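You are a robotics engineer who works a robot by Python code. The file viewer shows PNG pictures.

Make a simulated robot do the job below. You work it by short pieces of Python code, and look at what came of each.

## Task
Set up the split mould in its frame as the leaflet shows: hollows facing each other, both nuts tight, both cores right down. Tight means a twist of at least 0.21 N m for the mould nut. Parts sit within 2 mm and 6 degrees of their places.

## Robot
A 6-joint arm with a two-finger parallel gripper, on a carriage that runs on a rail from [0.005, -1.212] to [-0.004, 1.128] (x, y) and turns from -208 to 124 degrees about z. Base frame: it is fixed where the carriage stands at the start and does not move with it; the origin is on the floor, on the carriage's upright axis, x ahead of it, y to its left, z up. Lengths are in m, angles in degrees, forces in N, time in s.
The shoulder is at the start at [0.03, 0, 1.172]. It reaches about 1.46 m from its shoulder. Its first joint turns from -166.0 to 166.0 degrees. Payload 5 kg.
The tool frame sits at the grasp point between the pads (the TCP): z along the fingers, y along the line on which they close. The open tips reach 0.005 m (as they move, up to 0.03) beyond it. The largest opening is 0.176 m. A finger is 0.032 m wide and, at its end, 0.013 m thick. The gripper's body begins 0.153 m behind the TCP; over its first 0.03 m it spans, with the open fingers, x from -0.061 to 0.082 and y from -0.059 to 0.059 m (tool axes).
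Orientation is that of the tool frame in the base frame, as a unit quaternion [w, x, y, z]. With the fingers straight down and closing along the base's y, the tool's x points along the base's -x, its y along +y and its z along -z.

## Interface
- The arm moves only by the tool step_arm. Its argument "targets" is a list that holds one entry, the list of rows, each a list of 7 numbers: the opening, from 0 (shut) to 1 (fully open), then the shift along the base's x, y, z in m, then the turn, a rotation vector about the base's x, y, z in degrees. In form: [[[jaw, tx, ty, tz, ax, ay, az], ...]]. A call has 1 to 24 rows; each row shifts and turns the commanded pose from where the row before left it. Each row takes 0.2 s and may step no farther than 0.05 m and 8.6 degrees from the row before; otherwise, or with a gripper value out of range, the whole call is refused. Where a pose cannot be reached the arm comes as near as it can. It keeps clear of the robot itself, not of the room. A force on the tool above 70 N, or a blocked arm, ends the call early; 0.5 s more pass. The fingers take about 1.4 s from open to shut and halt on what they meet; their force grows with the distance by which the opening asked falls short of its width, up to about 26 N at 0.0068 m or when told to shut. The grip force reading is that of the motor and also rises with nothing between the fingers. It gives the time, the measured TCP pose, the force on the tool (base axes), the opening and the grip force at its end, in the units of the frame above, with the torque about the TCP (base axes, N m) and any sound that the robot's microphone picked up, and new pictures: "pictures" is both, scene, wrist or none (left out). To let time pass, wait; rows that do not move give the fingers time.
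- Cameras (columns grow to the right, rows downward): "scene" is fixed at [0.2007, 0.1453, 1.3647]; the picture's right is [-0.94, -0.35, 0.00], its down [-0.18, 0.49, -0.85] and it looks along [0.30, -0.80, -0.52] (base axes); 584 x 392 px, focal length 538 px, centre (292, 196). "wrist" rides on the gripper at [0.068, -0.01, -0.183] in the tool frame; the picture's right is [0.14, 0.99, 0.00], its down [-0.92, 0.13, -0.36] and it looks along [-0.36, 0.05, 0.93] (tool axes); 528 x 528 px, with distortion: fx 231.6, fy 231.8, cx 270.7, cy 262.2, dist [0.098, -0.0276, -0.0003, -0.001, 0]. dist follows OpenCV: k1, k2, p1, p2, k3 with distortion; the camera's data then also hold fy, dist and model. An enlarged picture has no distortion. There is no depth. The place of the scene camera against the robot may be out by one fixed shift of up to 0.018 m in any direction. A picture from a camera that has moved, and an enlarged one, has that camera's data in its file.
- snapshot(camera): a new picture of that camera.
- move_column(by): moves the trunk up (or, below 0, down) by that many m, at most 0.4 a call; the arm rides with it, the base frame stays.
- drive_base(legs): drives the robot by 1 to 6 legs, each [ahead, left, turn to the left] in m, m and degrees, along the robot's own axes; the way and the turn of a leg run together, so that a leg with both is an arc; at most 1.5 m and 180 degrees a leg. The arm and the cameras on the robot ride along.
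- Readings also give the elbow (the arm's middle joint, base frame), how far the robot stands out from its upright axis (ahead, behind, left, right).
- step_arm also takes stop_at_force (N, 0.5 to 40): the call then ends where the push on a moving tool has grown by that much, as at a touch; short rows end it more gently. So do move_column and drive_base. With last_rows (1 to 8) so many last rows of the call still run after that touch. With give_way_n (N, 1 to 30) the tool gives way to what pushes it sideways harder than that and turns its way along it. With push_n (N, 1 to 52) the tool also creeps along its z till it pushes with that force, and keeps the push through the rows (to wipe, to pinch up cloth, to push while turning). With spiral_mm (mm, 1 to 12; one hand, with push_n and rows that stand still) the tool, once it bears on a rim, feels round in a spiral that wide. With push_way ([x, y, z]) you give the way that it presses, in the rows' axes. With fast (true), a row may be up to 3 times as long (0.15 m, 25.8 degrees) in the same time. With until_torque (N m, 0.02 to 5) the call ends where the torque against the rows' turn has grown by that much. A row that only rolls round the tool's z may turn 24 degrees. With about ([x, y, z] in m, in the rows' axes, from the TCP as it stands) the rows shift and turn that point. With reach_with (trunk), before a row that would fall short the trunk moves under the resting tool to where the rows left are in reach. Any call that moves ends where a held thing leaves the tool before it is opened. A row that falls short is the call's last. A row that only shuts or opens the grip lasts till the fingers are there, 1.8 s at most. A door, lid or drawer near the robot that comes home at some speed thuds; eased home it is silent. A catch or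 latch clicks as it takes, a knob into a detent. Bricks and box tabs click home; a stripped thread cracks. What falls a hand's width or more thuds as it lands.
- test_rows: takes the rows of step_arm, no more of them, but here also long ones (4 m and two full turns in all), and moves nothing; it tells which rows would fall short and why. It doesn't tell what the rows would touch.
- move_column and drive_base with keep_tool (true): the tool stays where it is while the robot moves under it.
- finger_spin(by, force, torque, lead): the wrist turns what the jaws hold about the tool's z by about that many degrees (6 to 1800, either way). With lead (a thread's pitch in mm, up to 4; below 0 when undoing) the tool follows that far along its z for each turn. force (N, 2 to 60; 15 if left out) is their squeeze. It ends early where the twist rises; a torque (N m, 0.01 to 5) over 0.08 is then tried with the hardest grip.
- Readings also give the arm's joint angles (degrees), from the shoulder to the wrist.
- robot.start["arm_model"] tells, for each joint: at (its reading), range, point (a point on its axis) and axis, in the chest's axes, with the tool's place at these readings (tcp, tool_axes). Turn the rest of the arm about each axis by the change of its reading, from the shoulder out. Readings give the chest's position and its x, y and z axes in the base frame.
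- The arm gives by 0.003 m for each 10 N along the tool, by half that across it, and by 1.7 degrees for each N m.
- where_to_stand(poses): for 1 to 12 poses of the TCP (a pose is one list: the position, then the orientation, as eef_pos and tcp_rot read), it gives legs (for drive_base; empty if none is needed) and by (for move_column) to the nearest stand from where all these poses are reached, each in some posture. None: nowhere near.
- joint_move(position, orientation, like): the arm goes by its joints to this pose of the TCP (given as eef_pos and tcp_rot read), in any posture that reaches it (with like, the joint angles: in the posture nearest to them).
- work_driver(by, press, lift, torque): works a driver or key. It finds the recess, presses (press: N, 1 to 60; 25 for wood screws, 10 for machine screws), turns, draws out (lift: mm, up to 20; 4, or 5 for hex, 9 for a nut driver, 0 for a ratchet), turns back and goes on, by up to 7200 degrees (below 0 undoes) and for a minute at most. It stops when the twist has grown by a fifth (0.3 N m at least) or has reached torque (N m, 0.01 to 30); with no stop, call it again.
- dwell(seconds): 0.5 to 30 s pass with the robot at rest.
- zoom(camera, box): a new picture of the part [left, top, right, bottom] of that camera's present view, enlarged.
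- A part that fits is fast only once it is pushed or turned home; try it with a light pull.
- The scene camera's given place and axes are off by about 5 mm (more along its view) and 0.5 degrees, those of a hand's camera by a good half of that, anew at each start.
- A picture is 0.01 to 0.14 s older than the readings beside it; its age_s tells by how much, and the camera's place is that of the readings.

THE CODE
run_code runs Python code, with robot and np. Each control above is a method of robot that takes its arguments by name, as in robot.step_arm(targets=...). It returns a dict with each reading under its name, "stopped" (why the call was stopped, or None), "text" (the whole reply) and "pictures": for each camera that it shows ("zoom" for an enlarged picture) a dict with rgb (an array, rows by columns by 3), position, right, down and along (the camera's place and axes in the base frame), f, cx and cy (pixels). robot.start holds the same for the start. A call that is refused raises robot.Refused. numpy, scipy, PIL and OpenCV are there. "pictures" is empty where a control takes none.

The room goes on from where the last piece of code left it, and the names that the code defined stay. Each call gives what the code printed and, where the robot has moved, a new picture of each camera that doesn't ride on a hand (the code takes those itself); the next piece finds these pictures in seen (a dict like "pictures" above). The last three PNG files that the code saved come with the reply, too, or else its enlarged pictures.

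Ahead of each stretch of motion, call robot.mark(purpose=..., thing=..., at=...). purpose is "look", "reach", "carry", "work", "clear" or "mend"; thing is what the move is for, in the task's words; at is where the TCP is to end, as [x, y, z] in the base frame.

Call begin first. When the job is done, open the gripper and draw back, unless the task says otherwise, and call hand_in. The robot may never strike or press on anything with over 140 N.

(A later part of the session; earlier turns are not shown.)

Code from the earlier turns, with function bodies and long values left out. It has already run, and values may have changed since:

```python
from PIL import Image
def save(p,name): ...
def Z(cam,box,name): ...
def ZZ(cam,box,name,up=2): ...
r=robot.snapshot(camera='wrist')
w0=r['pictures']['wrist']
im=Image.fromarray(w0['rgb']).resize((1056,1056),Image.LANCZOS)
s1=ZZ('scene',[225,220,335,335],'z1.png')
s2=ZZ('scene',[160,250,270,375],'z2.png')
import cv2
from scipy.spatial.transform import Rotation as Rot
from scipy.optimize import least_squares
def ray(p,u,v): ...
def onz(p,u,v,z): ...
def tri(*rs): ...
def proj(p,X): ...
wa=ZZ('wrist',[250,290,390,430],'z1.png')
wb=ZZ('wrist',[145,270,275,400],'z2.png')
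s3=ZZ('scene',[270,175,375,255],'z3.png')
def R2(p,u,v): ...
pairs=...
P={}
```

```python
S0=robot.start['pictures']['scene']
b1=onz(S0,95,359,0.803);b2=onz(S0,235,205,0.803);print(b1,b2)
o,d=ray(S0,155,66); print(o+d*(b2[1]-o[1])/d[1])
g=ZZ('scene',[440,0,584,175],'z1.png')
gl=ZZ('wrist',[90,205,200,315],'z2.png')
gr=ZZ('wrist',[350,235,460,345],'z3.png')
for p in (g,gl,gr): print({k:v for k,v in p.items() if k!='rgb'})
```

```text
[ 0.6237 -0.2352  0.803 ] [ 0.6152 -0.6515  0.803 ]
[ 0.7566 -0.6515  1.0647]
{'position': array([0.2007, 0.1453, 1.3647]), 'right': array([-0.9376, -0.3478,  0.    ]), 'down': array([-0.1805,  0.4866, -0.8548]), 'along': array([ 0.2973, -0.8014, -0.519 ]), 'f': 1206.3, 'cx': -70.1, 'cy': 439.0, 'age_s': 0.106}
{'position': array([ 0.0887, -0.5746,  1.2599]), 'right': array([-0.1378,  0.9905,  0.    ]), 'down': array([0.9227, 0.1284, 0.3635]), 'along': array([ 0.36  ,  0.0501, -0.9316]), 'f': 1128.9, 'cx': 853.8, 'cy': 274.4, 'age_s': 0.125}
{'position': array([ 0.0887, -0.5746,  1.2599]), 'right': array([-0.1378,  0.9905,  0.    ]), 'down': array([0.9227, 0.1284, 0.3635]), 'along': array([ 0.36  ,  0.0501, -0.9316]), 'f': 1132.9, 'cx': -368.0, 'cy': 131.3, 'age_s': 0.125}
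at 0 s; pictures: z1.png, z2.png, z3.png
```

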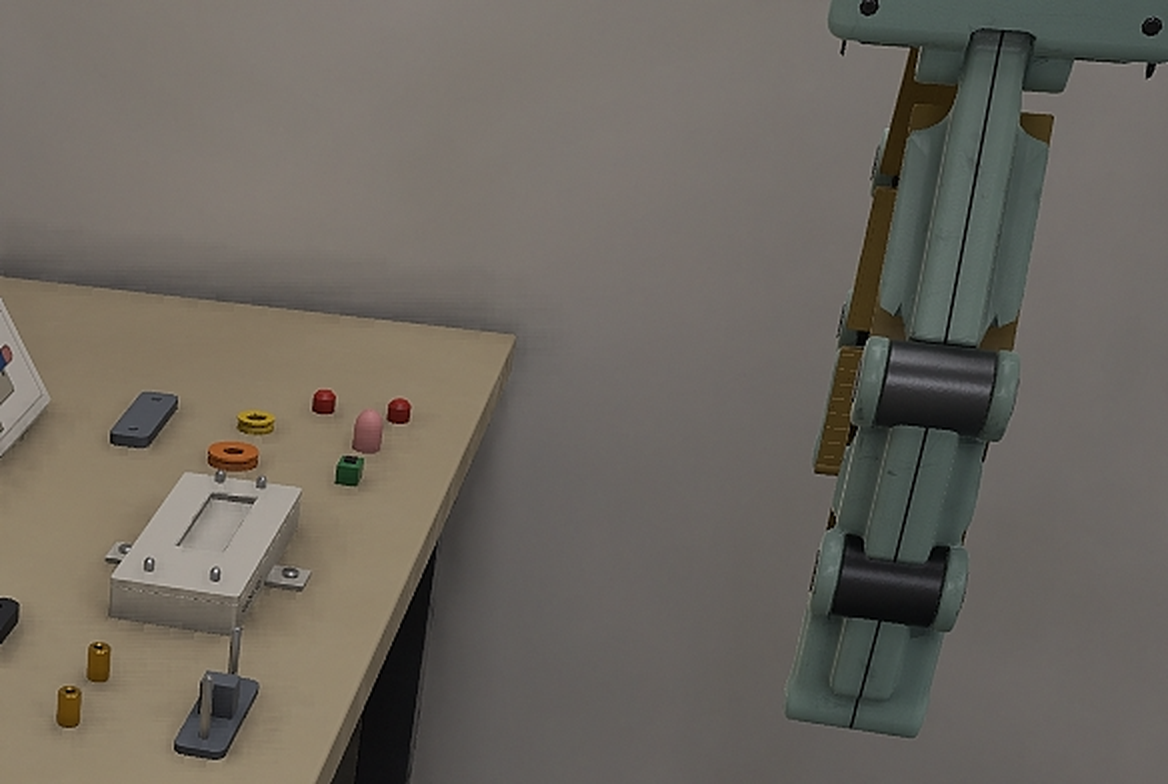

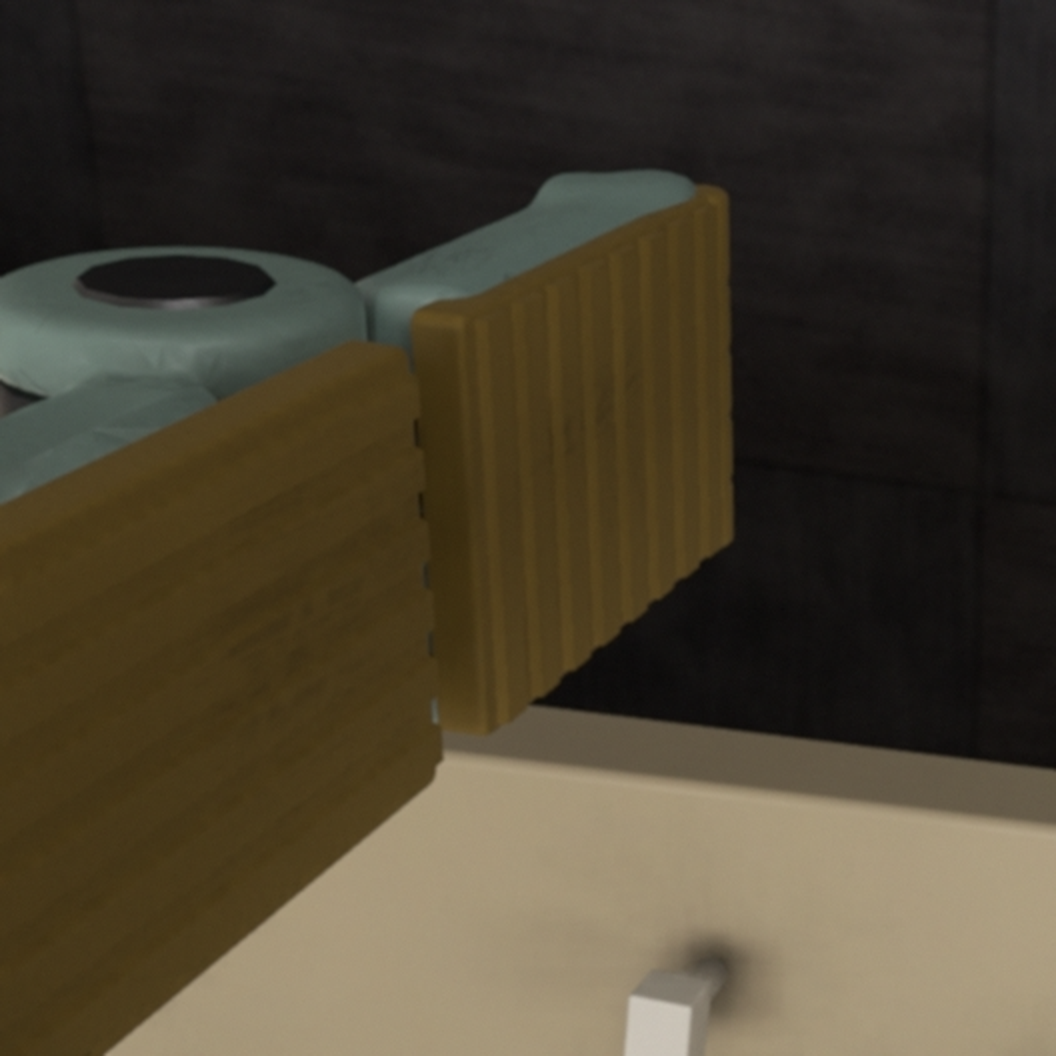

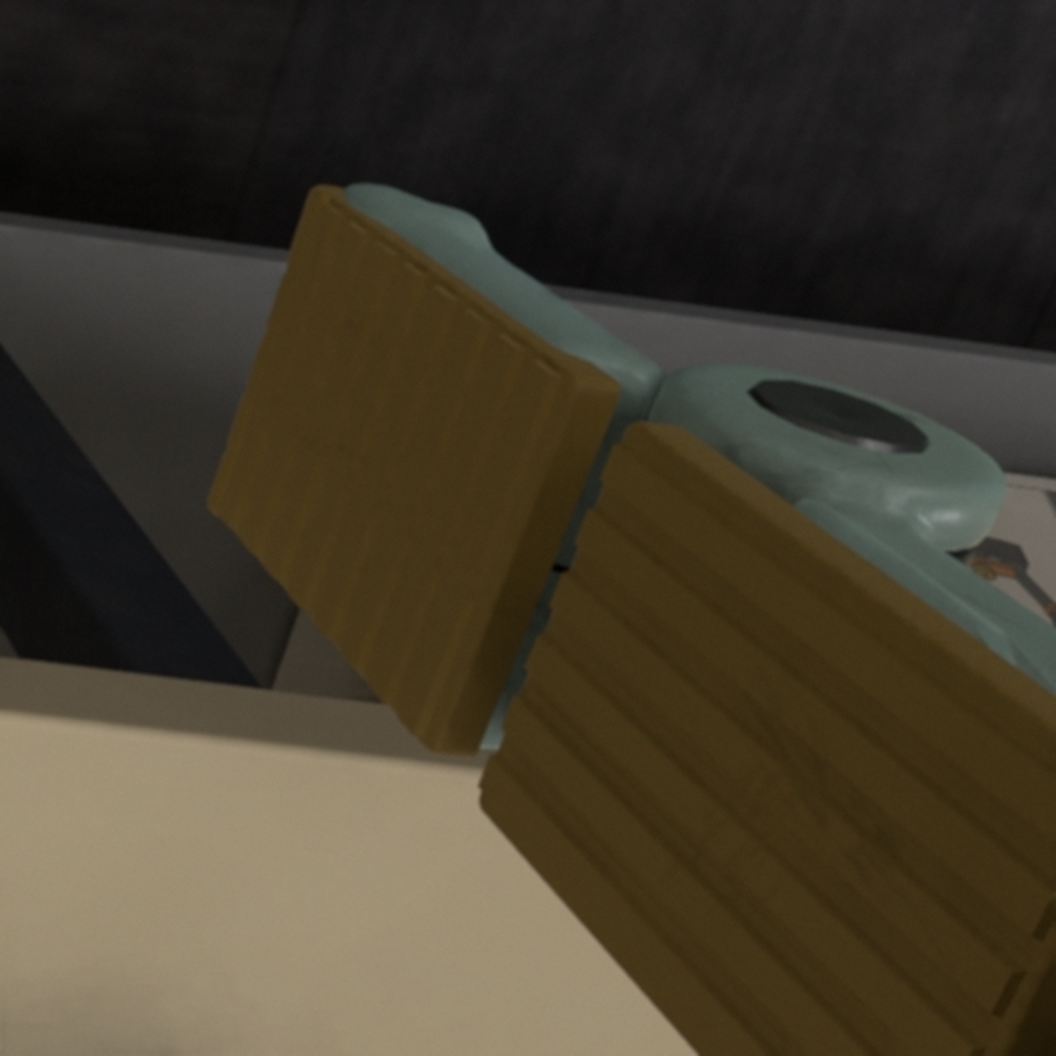

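```python
def Rq(q): return Rot.from_quat([q[1],q[2],q[3],q[0]])
R0=Rq([0,0,1,0])
st=robot.start
def totool(st,X): return Rq(st['tcp_rot']).inv().apply(np.array(X)-np.array(st['eef_pos']))
def raytool(st,p,u,v):
    o,d=R2(p,u,v); return totool(st,o),Rq(st['tcp_rot']).inv().apply(d)
for p,y,pts in ((gl,-.088,[(729,188),(734,540),(462,312),(492,733)]),(gr,.088,[(312,185),(207,507),(573,372),(432,752)])):
    for u,v in pts:
        o,d=raytool(st,p,u,v); print(o+d*(y-o[1])/d[1])
print(o)
# motion helpers
cmd={'p':np.array(st['eef_pos'],float),'yaw':0.0,'jaw':1.0}
last={'r':st}
def yaw_of(r):
    M=(Rq(r['tcp_rot'])*R0.inv()); return M.as_euler('ZYX',degrees=True)
def show(r):
    print('t',r['t'],'pos',r['eef_pos'],'ypr',yaw_of(r).round(2),'w',r['gripper_width'],'ff',r['finger_force'],'F',r['wrist_force'],'T',r['wrist_torque'],'stop',r['stopped'])
    for l in r['text'].split('\n'):
        if l.split(':')[0] not in('t','eef_pos','tcp_rot','wrist_force','wrist_torque','gripper_width','finger_force','elbow','trunk travel left (down, up)','robot x, y, heading','stands out','chest position','chest axes'): print('   ',l)
def plan(wps,yaw=None,width=None,n=None,vmax=0.04,wmax=8.3,yawspan=(0,1),jawspan=(0,1),smooth=True):
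    pts=np.array([cmd['p']]+[np.array(w,float) for w in wps])
    if smooth and len(pts)>2:
        for _ in range(3):
            q=[pts[0]]
            for i in range(len(pts)-1):
                a,b=pts[i],pts[i+1]
                if i>0:q.append(.75*a+.25*b)
                if i<len(pts)-2:q.append(.25*a+.75*b)
            q.append(pts[-1]);pts=np.array(q)
    s=np.r_[0,np.cumsum(np.linalg.norm(np.diff(pts,axis=0),axis=1))];L=s[-1]
    dy=0 if yaw is None else yaw-cmd['yaw']
    j1=cmd['jaw'] if width is None else width/0.176
    def build(n):
        t=np.arange(n+1)/n; e=0.5*t+0.5*(3*t**2-2*t**3)
        X=np.stack([np.interp(e*L,s,pts[:,k]) for k in range(3)],1) if L>1e-9 else np.repeat(pts[:1],n+1,0)
        Y=dy*np.clip((t-yawspan[0])/(yawspan[1]-yawspan[0]),0,1)
        J=cmd['jaw']+(j1-cmd['jaw'])*np.clip((t-jawspan[0])/(jawspan[1]-jawspan[0]),0,1)
        return [[float(J[i+1]),*map(float,X[i+1]-X[i]),0.,0.,float(Y[i+1]-Y[i])] for i in range(n)]
    n=n or 1
    while True:
        rows=build(n)
        if max(np.linalg.norm(r[1:4]) for r in rows)<=vmax+1e-9 and max(abs(r[6]) for r in rows)<=wmax+1e-9: return rows
        n+=1
def run(rows,**kw):
    for i in range(0,len(rows),24):
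        ch=rows[i:i+24]
        r=robot.step_arm(targets=[ch],**kw); last['r']=r
        cmd['p']=cmd['p']+np.sum([c[1:4] for c in ch],0); cmd['yaw']+=sum(c[6] for c in ch); cmd['jaw']=ch[-1][0]
        if r['stopped'] or 'push_n' in kw or 'give_way_n' in kw:
            cmd['p']=np.array(r['eef_pos'],float)
            y=yaw_of(r)[0]; cmd['yaw']+= (y-cmd['yaw']+180)%360-180
            if r['stopped']: break
    show(r); return r
rows=plan([[0.40,-0.43,1.03],[0.465,-0.3245,0.95]],yaw=-153.6,width=0.11)
print(len(rows)); print(robot.test_rows(targets=[rows])['text'])
```

```text
[ 0.0161 -0.088   0.0089]
[-0.0164 -0.088   0.0085]
[ 0.0174 -0.088  -0.0356]
[-0.0144 -0.088  -0.0352]
[0.0168 0.088  0.0024]
[-0.0147  0.088   0.0025]
[ 0.0176  0.088  -0.0389]
[-0.0133  0.088  -0.0393]
[ 0.0687 -0.0112 -0.1825]
19
every row is in reach
at 0 s; pictures: scene
```

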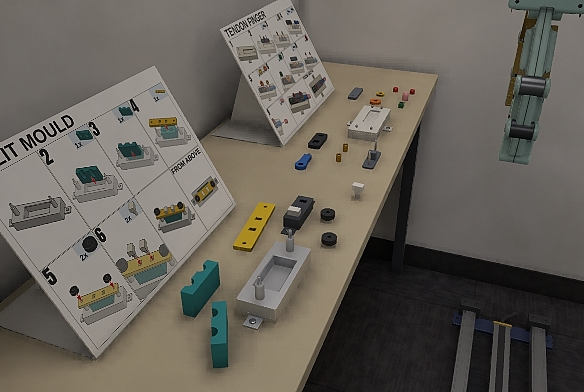

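```python
views={'wa':(wa,st),'wb':(wb,st)}
robot.mark(purpose='reach',thing='first mould half',at=[0.478,-0.318,0.86])
rows=plan([[0.44,-0.36,1.01],[0.4778,-0.3182,0.925]],yaw=-63.6,width=0.055,jawspan=(0.35,1))
print(len(rows))
k=8
r=run(rows[:k],pictures='wrist'); rest=rows[k:]
w=r['pictures']['wrist']; print({k:v for k,v in w.items() if k!='rgb'}, cmd)
Image.fromarray(w['rgb']).resize((1056,1056),Image.LANCZOS).save('w0.png')
```

```text
14
t 2.1 pos [0.3659, -0.4128, 1.0252] ypr [-36.37   0.4   -0.98] w 0.135 ff 0.1 F [-0.1, 0.3, 0.3] T [0.01, -0.11, 0.0] stop None
    joint angles: [50.3, 21.8, 0.0, 131.7, -2.3, 26.5, -11.8]
    joints allow a turn about the tool's z of: [180.0, -150.0]
{'position': array([ 0.3082, -0.3782,  1.2089]), 'right': array([ 0.4763,  0.8792, -0.0155]), 'down': array([ 0.8246, -0.4405,  0.3551]), 'along': array([ 0.3054, -0.1819, -0.9347]), 'f': 231.6, 'cx': 270.7, 'cy': 262.2, 'fy': 231.8, 'dist': array([ 0.098 , -0.0276, -0.0003, -0.001 ,  0.    ]), 'model': 'radial', 'age_s': 0.119} {'p': array([ 0.3663, -0.4125,  1.0243]), 'yaw': -36.34285714285714, 'jaw': 0.7657967032967034}
at 2 s; pictures: scene, w0.png
```

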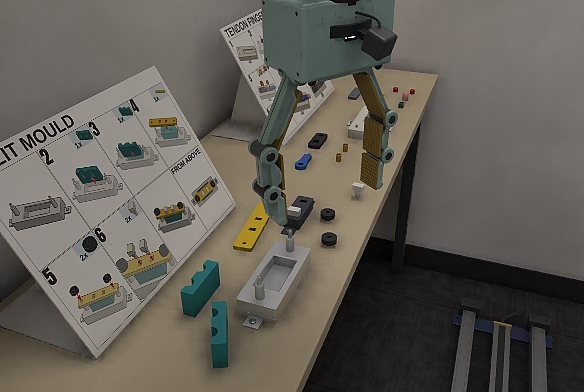

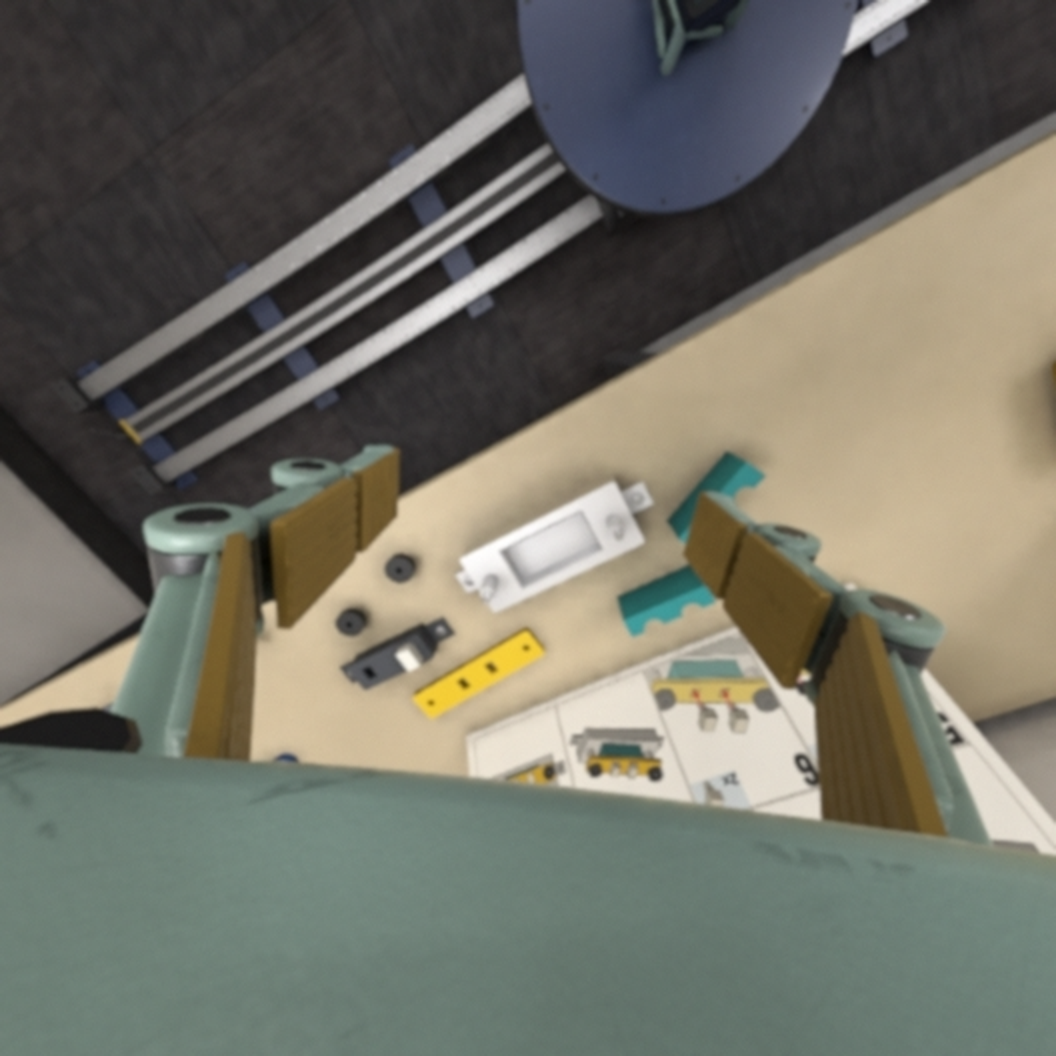

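```python
def V(name,cam,box,up=2):
    r=robot.zoom(camera=cam,box=box); p=r['pictures']['zoom']
    im=Image.fromarray(np.asarray(p['rgb']).astype(np.uint8)); im=im.resize((im.width*up,im.height*up),Image.LANCZOS); im.save(name+'.png')
    p['cam']=cam
    views[name]=(p,r if 'eef_pos' in r else last['r']); return p
r=robot.snapshot(camera='wrist'); print(r['text']); print({k:v for k,v in r['pictures']['wrist'].items() if k!='rgb'})
w1a=V('w1a','wrist',[222,215,332,325])
w1b=V('w1b','wrist',[162,260,277,375])
w1c=V('w1c','wrist',[295,218,400,323])
```

```text
taken
{'position': array([ 0.3082, -0.3782,  1.2089]), 'right': array([ 0.4763,  0.8792, -0.0155]), 'down': array([ 0.8246, -0.4405,  0.3551]), 'along': array([ 0.3054, -0.1819, -0.9347]), 'f': 231.6, 'cx': 270.7, 'cy': 262.2, 'fy': 231.8, 'dist': array([ 0.098 , -0.0276, -0.0003, -0.001 ,  0.    ]), 'model': 'radial', 'age_s': 0.119}
at 2 s; pictures: w1a.png, w1b.png, w1c.png
```

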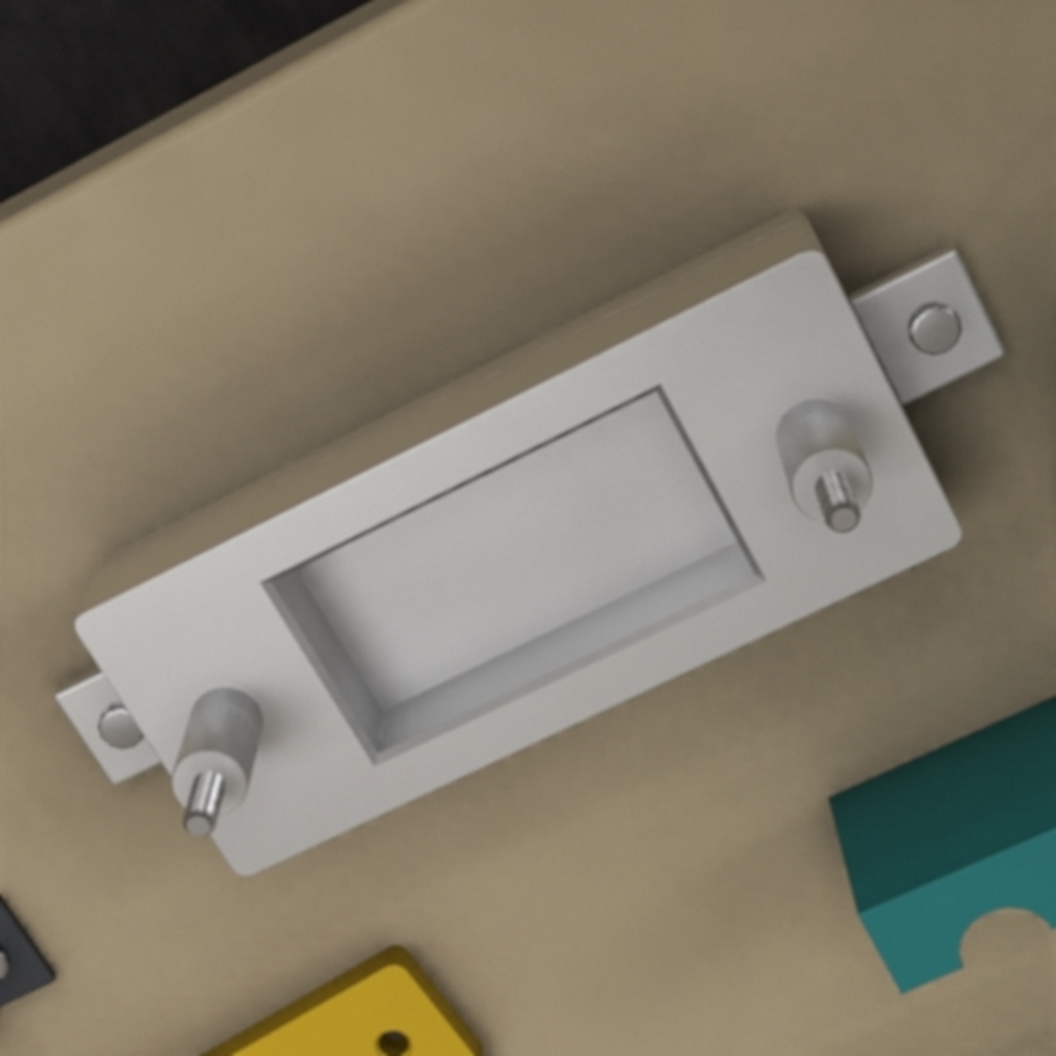

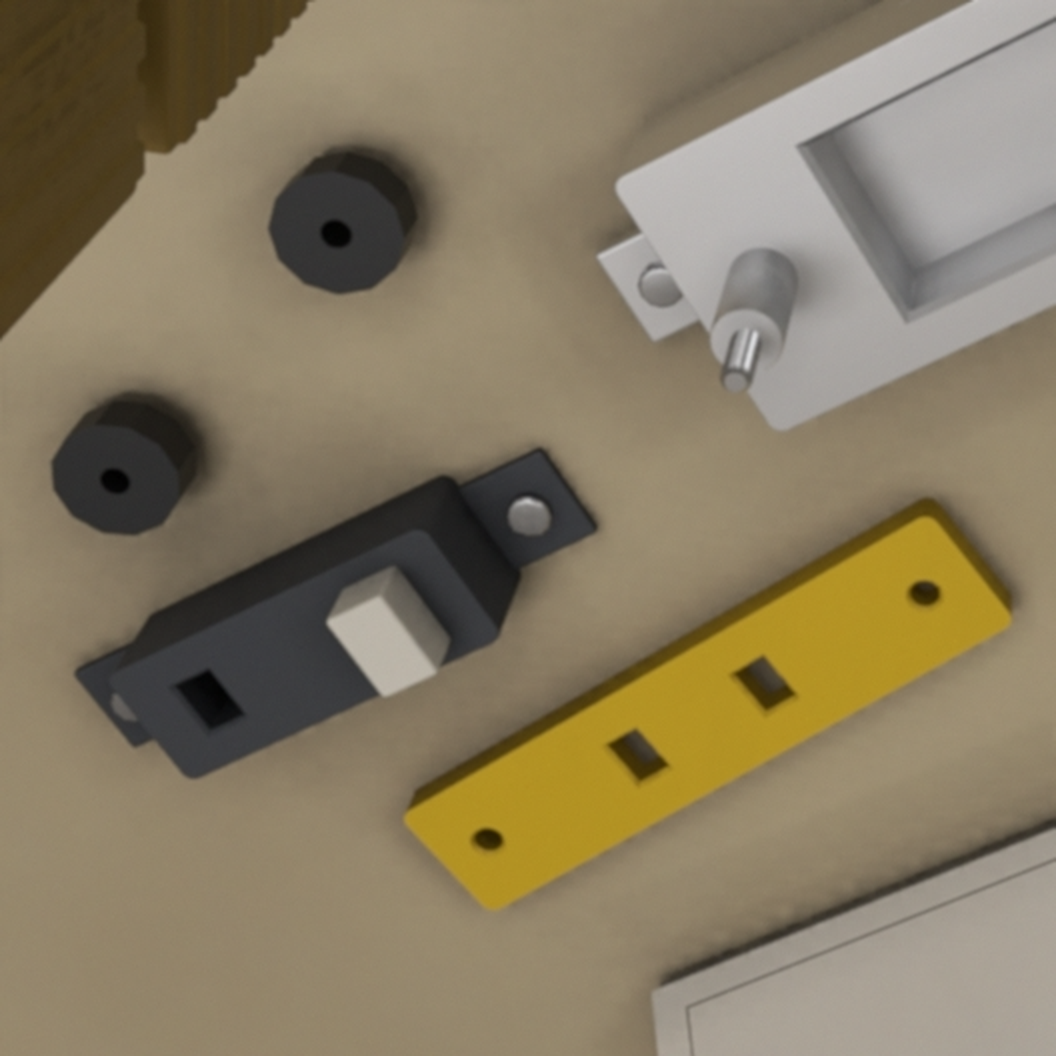

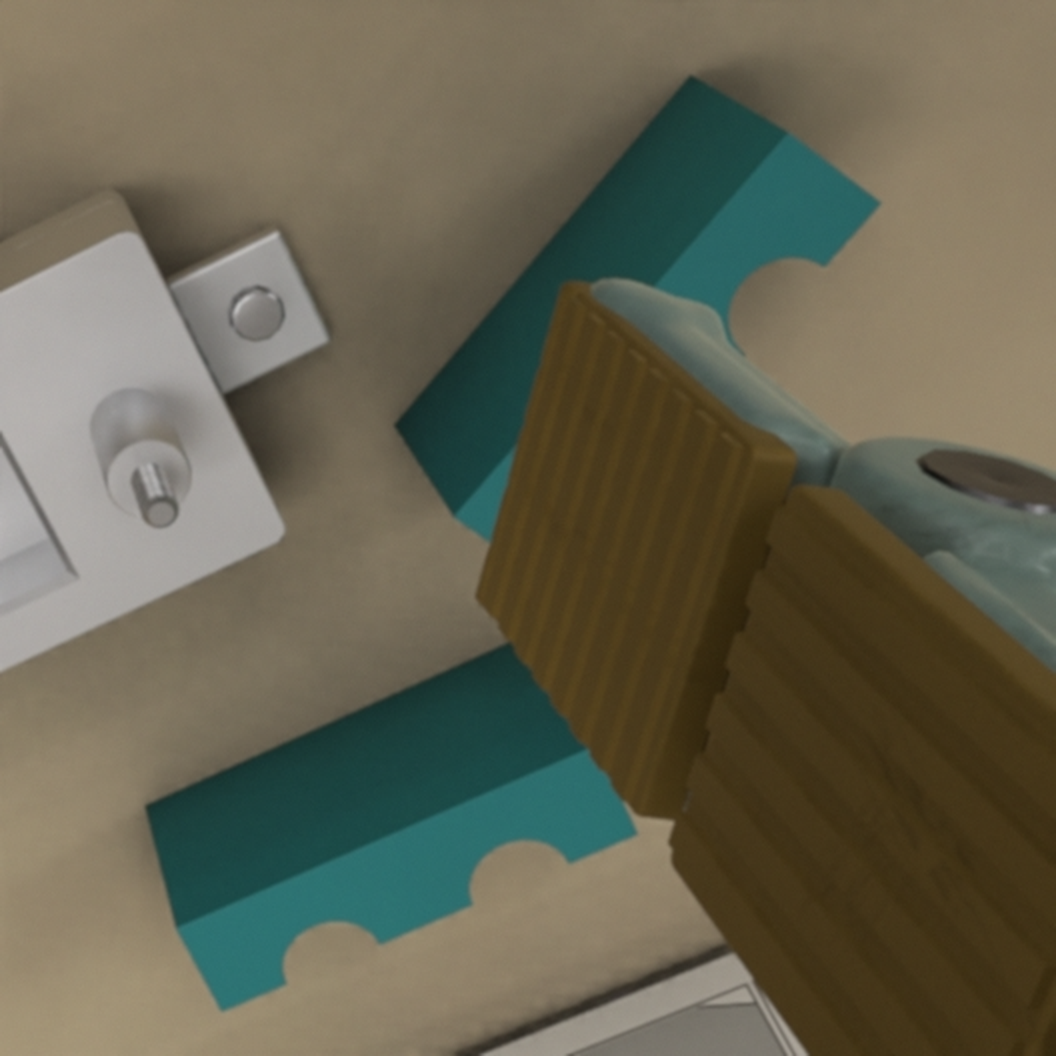

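```python
g1=V('g1','scene',[235,110,405,235])
r=run(rest,pictures='wrist')
w=r['pictures']['wrist']; print({k:v for k,v in w.items() if k!='rgb'}, cmd)
Image.fromarray(w['rgb']).resize((1056,1056),Image.LANCZOS).save('w0.png')
w2a=V('w2a','wrist',[205,170,345,310])
g2=V('g2','scene',[150,200,300,375])
```

```text
t 3.8 pos [0.4756, -0.3192, 0.9255] ypr [-63.6   -0.14  -0.45] w 0.0547 ff 0.1 F [-0.7, 0.2, -0.1] T [0.0, -0.07, 0.02] stop None
    joint angles: [35.2, 31.9, 0.0, 132.8, -2.0, 15.3, 30.4]
    joints allow a turn about the tool's z of: [140.0, -200.0]
{'position': array([ 0.4397, -0.2615,  1.1081]), 'right': array([ 0.8278,  0.561 , -0.0082]), 'down': array([ 0.5248, -0.7691,  0.3647]), 'along': array([ 0.1983, -0.3062, -0.9311]), 'f': 231.6, 'cx': 270.7, 'cy': 262.2, 'fy': 231.8, 'dist': array([ 0.098 , -0.0276, -0.0003, -0.001 ,  0.    ]), 'model': 'radial', 'age_s': 0.115} {'p': array([ 0.4778, -0.3182,  0.925 ]), 'yaw': -63.6, 'jaw': 0.3125}
at 4 s; pictures: scene, w0.png, w2a.png, g2.png
```

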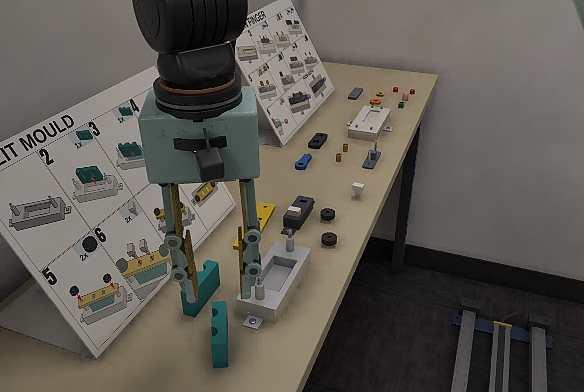

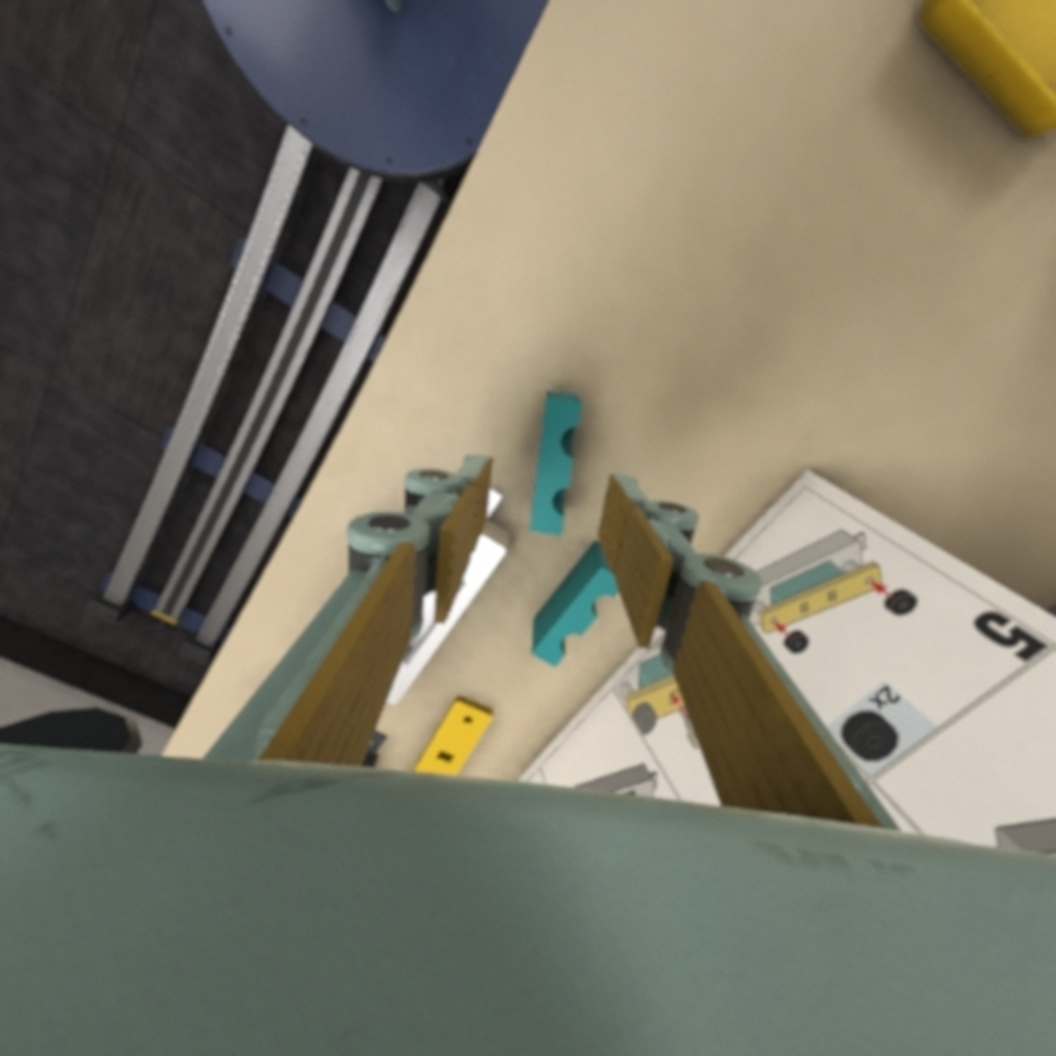

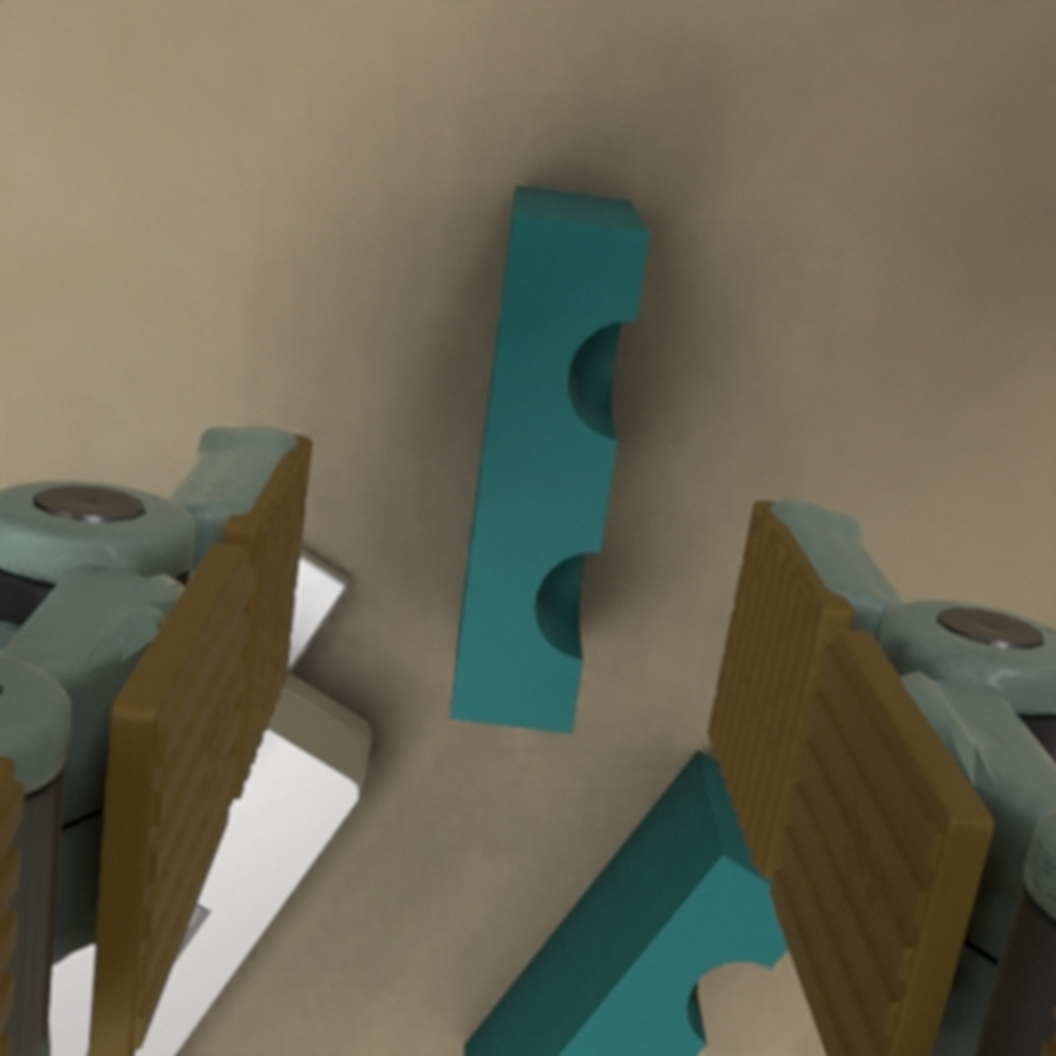

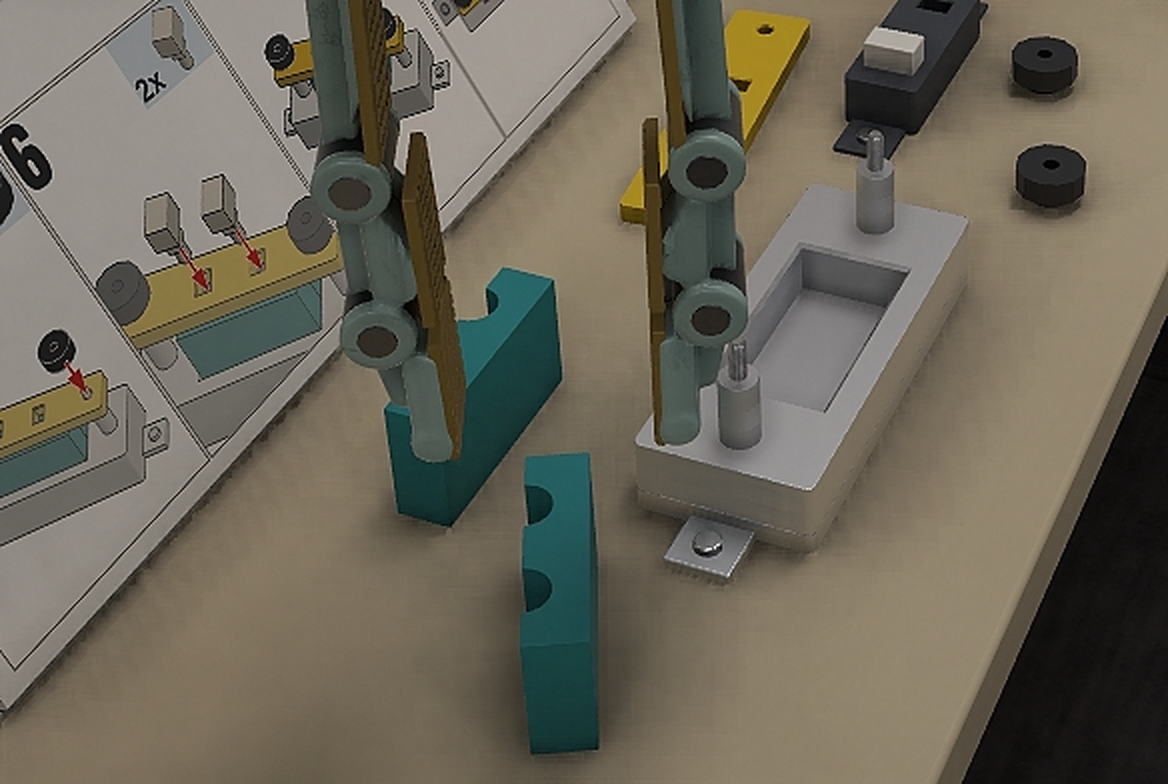

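```python
for n_,p_ in (('s1',s1),('s2',s2),('s3',s3),('g0',g)): p_['cam']='scene'; views[n_]=(p_,st)
for n_,p_ in (('wa',wa),('wb',wb),('gl',gl),('gr',gr)): p_['cam']='wrist'; views[n_]=(p_,st)
def Rc(p):
    M=np.array([p['right'],p['down'],p['along']]).T
    return Rot.from_matrix(M)
for n_ in ('wa','w1a','w2a'):
    p_,r_=views[n_]; print(n_,totool(r_,p_['position']), (Rq(r_['tcp_rot']).inv()*Rc(p_)).as_matrix().T.ravel())
am=robot.start['arm_model']
def fk(r):
    q=np.array(r['joint angles'])-np.array(am['at']); X=np.array(am['tcp']); Rr=Rot.from_matrix(np.array(am['tool_axes']).T)
    for i in range(6,-1,-1):
        ax=np.array(am['axis'][i])
        if np.linalg.norm(ax)<.5: continue
        Q=Rot.from_rotvec(ax/np.linalg.norm(ax)*np.radians(q[i])); pt=np.array(am['point'][i]); X=pt+Q.apply(X-pt); Rr=Q*Rr
    return X+np.array(r['chest position']),(Rr*R0.inv()).as_euler('ZYX',degrees=True)
for n_ in ('wa','w1a','w2a'):
    p_,r_=views[n_]; print(fk(r_),r_['eef_pos'],r_['chest position'],r_['robot x, y, heading'])
```

```text
wa [ 0.0687 -0.0112 -0.1825] [ 0.1378  0.9905 -0.002  -0.9227  0.1277 -0.3637 -0.36    0.052   0.9315]
w1a [ 0.0683 -0.0095 -0.1831] [ 0.1376  0.9905 -0.0004 -0.9226  0.1281 -0.3638 -0.3603  0.0505  0.9315]
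w2a [ 0.0672 -0.0079 -0.1827] [ 0.1344  0.9909  0.0001 -0.9232  0.1252 -0.3634 -0.3601  0.0488  0.9316]
(array([ 0.1571, -0.5643,  1.0768]), array([ 0.1   ,  0.    , -0.0057])) [0.1574, -0.5638, 1.0774] [-0.0002, 0.0002, 1.1719] [0.0018, 0.001, -0.1]
(array([ 0.3655, -0.414 ,  1.0245]), array([-36.4436,   0.2226,  -1.0032])) [0.3659, -0.4128, 1.0252] [-0.0006, 0.0001, 1.1719] [0.0018, 0.001, -0.1]
(array([ 0.4765, -0.3188,  0.9249]), array([-63.6698,  -0.2649,  -0.458 ])) [0.4756, -0.3192, 0.9255] [-0.0005, 0.0002, 1.172] [0.0018, 0.001, -0.1]
at 4 s; pictures: none, as the robot has not moved
```

```python
RM=Rot.from_matrix(np.array([[0.1376,0.9905,0.0],[-0.9226,0.1282,-0.3637],[-0.3602,0.0500,0.9315]]).T); TM=np.array([0.068,-0.0098,-0.1828])
def tool_from_cam(p):
    Rt=Rc(p)*RM.inv(); return np.array(p['position'])-Rt.apply(TM),Rt
for n_ in ('wa','w1a','w2a'):
    x,Rt=tool_from_cam(views[n_][0]); print(n_,x,(Rt*R0.inv()).as_euler('ZYX',degrees=True))
obs=[]
nm={id(s1):'s1',id(s2):'s2',id(s3):'s3',id(wa):'wa',id(wb):'wb'}
for k,(a,b) in pairs.items():
    for c in (a,b): obs.append((k,nm[id(c[0])],c[1],c[2]))
obs+=[('stud near(+y) tip','w1a',843,517),('stud far tip','w1a',198,824),('screw near','w1a',935,329),('pocket +x+y','w1a',765,580),('pocket -x+y','w1a',660,385),('pocket -x-y','w1a',261,581),('pocket +x-y','w1a',376,765),
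('A bot -x-y','w1a',829,799),('A top -x-y','w1a',858,913),('A top +x-y','w1a',902,994),
('nut1 hole','w1b',336,233),('nut2 hole','w1b',115,480),('bar hole +y','w1b',924,592),('bar hole -y','w1b',487,839),('holder screw','w1b',529,516),
('core1 +x+y','w1b',437,673),('core1 -x+y','w1b',380,596),('core1 -x-y','w1b',327,622),('core1 +x-y','w1b',385,697),
('B top +x+y','w1c',881,203),('B top -x+y','w1c',787,133),('B bot -x+y','w1c',692,75),('B top -x-y','w1c',453,516),('A top +x+y','w1c',637,833),
('B top +x+y','w2a',650,232),('B top -x+y','w2a',512,216),('B top -x-y','w2a',451,718),('B top +x-y','w2a',573,733),('B bot -x+y','w2a',516,185),('A bot -x+y','w2a',699,751),('A top -x+y','w2a',723,856),
('tab +x','w2a',349,583),('tab +x','w1a',1004,353),('tab +x','s1',331,711),('tab -x','w1a',954,250),('tab -x','s1',431,738),('tab -x','wa',672,402),('tab +x','wa',656,459)]
# points fixed on the tool: (view, side, xside, u, v)
pads=[('gl',-1,1,729,188),('gl',-1,-1,734,540),('gr',1,1,312,185),('gr',1,-1,207,507),('w1c',1,1,563,282),('w1c',1,-1,475,598),
('w2a',-1,1,313,438),('w2a',1,1,754,502),('w2a',1,-1,708,733),('g2',1,1,461,458),('g2',-1,1,655,443)]
def station(n): return round(views[n][1]['t'],2)
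def BA(sp=0.0006,sr=0.08,verbose=True):
    names=sorted({o[0] for o in obs}); names=[k for k in names if len({(views[o[1]][0]['cam'],station(o[1]) if views[o[1]][0]['cam']=='wrist' else 0) for o in obs if o[0]==k})>1]
    ob=[o for o in obs if o[0] in names]
    X0=np.array([tri(*[R2(views[o[1]][0],o[2],o[3]) for o in ob if o[0]==k])[0] for k in names])
    sts={}
    for n,(p,r) in views.items():
        if p['cam']=='wrist': sts[station(n)]=(tool_from_cam(p),r)
    sk=sorted(sts); ns=len(sk)
    def cams(x):
        dm=x[:6];ds=x[6:12];D=x[12:12+7*ns].reshape(ns,7)
        T={t:(sts[t][0][0]+D[i,:3],Rot.from_rotvec(D[i,3:6])*sts[t][0][1],D[i,6]) for i,t in enumerate(sk)}
        Rm=Rot.from_rotvec(dm[3:])*RM; C={}
        for n,(p,r) in views.items():
            if p['cam']=='wrist':
                tp,tr,_=T[station(n)]; C[n]=(tp+tr.apply(TM+dm[:3]),(tr*Rm).as_matrix())
            else: C[n]=(np.array(p['position'])+ds[:3],(Rot.from_rotvec(ds[3:])*Rc(p)).as_matrix())
        return T,C,D
    def res(x,det=False):
        T,C,D=cams(x); X=x[12+7*ns:].reshape(-1,3); out=[]
        def pr(n,Y):
            c=(Y-C[n][0])@C[n][1];p=views[n][0]; return 2*np.array([p['cx']+p['f']*c[0]/c[2],p['cy']+p['f']*c[1]/c[2]])
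        for k,n,u,v in ob: out+=list((pr(n,X[names.index(k)])-[u,v])/1.2)
        for n,sy,sx,u,v in pads:
            tp,tr,tz=T[station(n)]; out+=list((pr(n,tp+tr.apply([sx*0.016,sy*views[n][1]['gripper_width']/2,tz]))-[u,v])/3)
        if det: return np.array(out).reshape(-1,2)
        out+=list(x[:3]/0.003)+list(x[3:6]/np.radians(.3))+list(x[6:9]/0.012)+list(x[9:12]/np.radians(.5))
        for i,t in enumerate(sk):
            out+=list(D[i,:3]/sp)+list(D[i,3:6]/np.radians(sr))+[(D[i,6]-0.025)/0.05]
            out+=list((T[t][0]-np.array(sts[t][1]['eef_pos']))/0.0006)+list((T[t][1]*Rq(sts[t][1]['tcp_rot']).inv()).as_rotvec()/np.radians(.1))
        return np.array(out)
    x0=np.r_[np.zeros(12+7*ns),X0.ravel()]
    s=least_squares(res,x0,x_scale=1e-3,loss='soft_l1',f_scale=2)
    T,C,D=cams(s.x); X=dict(zip(names,s.x[12+7*ns:].reshape(-1,3)))
    e=res(s.x,True)
    print('cost',s.cost,'rms',np.sqrt((e**2).mean()),'mount',s.x[:3]*1e3,np.degrees(s.x[3:6]),'scene',s.x[6:9]*1e3,np.degrees(s.x[9:12]))
    for i,t in enumerate(sk): print(t,T[t][0],(D[i,:3]*1e3).round(2),np.degrees(D[i,3:6]).round(2),'w',sts[t][1]['gripper_width'],'tip',round(D[i,6],4))
    for o,ee in zip(ob+pads,e):
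        if np.abs(ee).max()>2.2: print('  big',o,ee.round(1))
    if verbose:
        for k in names: print(k,X[k])
    return dict(T=T,C=C,X=X,dm=s.x[:6],ds=s.x[6:12])
B=BA()
```

```text
wa [ 0.1567 -0.5648  1.0771] [ 0.0119  0.0127 -0.0003]
w1a [ 0.3659 -0.4123  1.0255] [-36.3637   0.3977  -0.9495]
w2a [ 0.4774 -0.3192  0.9254] [-63.7837  -0.1271  -0.4548]
cost 54.89301834511616 rms 0.6488941131554532 mount [ 1.2114 -2.1968  0.1599] [ 0.1159 -0.3239 -0.2774] scene [-6.4526  1.0046 -5.8664] [-0.3889 -0.5054  0.667 ]
0.0 [ 0.1571 -0.5639  1.0774] [0.43 0.92 0.32] [ 0.03 -0.03  0.  ] w 0.176 tip 0.0047
2.1 [ 0.3656 -0.4132  1.025 ] [-0.39 -0.91 -0.46] [-0.07  0.07  0.05] w 0.135 tip 0.0191
3.8 [ 0.4771 -0.319   0.9256] [-0.33  0.22  0.21] [ 0.   -0.02  0.02] w 0.0547 tip 0.0293
  big ('stud far tip', 's1', 653, 64) [0.7 2.3]
  big ('core1 -x-y', 'wb', 588, 655) [ 1.1 -3.1]
A bot -x+y [ 0.5416 -0.3515  0.8015]
A bot -x-y [ 0.542  -0.4309  0.8018]
A top +x+y [ 0.5607 -0.3513  0.8461]
A top +x-y [ 0.5611 -0.4308  0.8462]
A top -x+y [ 0.5412 -0.3517  0.8455]
A top -x-y [ 0.5412 -0.4309  0.8459]
B bot -x+y [ 0.4543 -0.286   0.801 ]
B top +x+y [ 0.4714 -0.277   0.8452]
B top +x-y [ 0.5078 -0.3477  0.8456]
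B top -x+y [ 0.4538 -0.2863  0.845 ]
B top -x-y [ 0.4902 -0.3569  0.8452]
bar hole +y [ 0.5493 -0.5374  0.8086]
bar hole -y [ 0.5625 -0.6606  0.809 ]
core1 +x+y [ 0.5041 -0.6279  0.8341]
core1 +x-y [ 0.504  -0.6411  0.8347]
core1 -x+y [ 0.482  -0.6271  0.8355]
core1 -x-y [ 0.4825 -0.6409  0.8355]
core2 +x+y [ 0.4195 -0.7633  0.8307]
core2 +x-y [ 0.4181 -0.7766  0.8309]
core2 -x+y [ 0.3976 -0.7607  0.8308]
core2 -x-y [ 0.3966 -0.7745  0.8309]
holder screw [ 0.4939 -0.6059  0.8059]
nut1 hole [ 0.4141 -0.599   0.8154]
nut2 hole [ 0.4409 -0.6746  0.8154]
pocket +x+y [ 0.4791 -0.4187  0.8284]
pocket +x-y [ 0.4798 -0.5016  0.8284]
pocket -x+y [ 0.4356 -0.4188  0.8284]
pocket -x-y [ 0.4362 -0.5019  0.8278]
screw near [ 0.457  -0.3703  0.8071]
stud far tip [ 0.4572 -0.5221  0.8687]
stud near(+y) tip [ 0.4569 -0.3986  0.868 ]
tab +x [ 0.4684 -0.3606  0.8046]
tab -x [ 0.4453 -0.3611  0.8048]
at 4 s; pictures: none, as the robot has not moved
```

```python
robot.mark(purpose='reach',thing='first mould half',at=[0.4808,-0.317,0.858])
r=run(plan([[0.4808,-0.3170,0.858]],yaw=-62.8,width=0.032,vmax=0.018))
w3a=V('w3a','wrist',[200,190,340,330]); print(tool_from_cam(w3a)[0],fk(r))
g3=V('g3','scene',[165,270,275,375])
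```

```text
t 5.2 pos [0.4794, -0.3166, 0.8577] ypr [-62.93   0.     0.  ] w 0.0322 ff 0.0 F [0.2, -0.2, 0.7] T [0.05, 0.01, 0.01] stop None
    joint angles: [35.3, 38.7, 0.0, 133.4, 0.6, 7.7, 27.0]
    joints allow a turn about the tool's z of: [150.0, -200.0]
[ 0.4801 -0.3165  0.8575] (array([ 0.4803, -0.3183,  0.858 ]), array([-62.8947,  -0.1459,   0.1655]))
at 5 s; pictures: scene, w3a.png, g3.png
```

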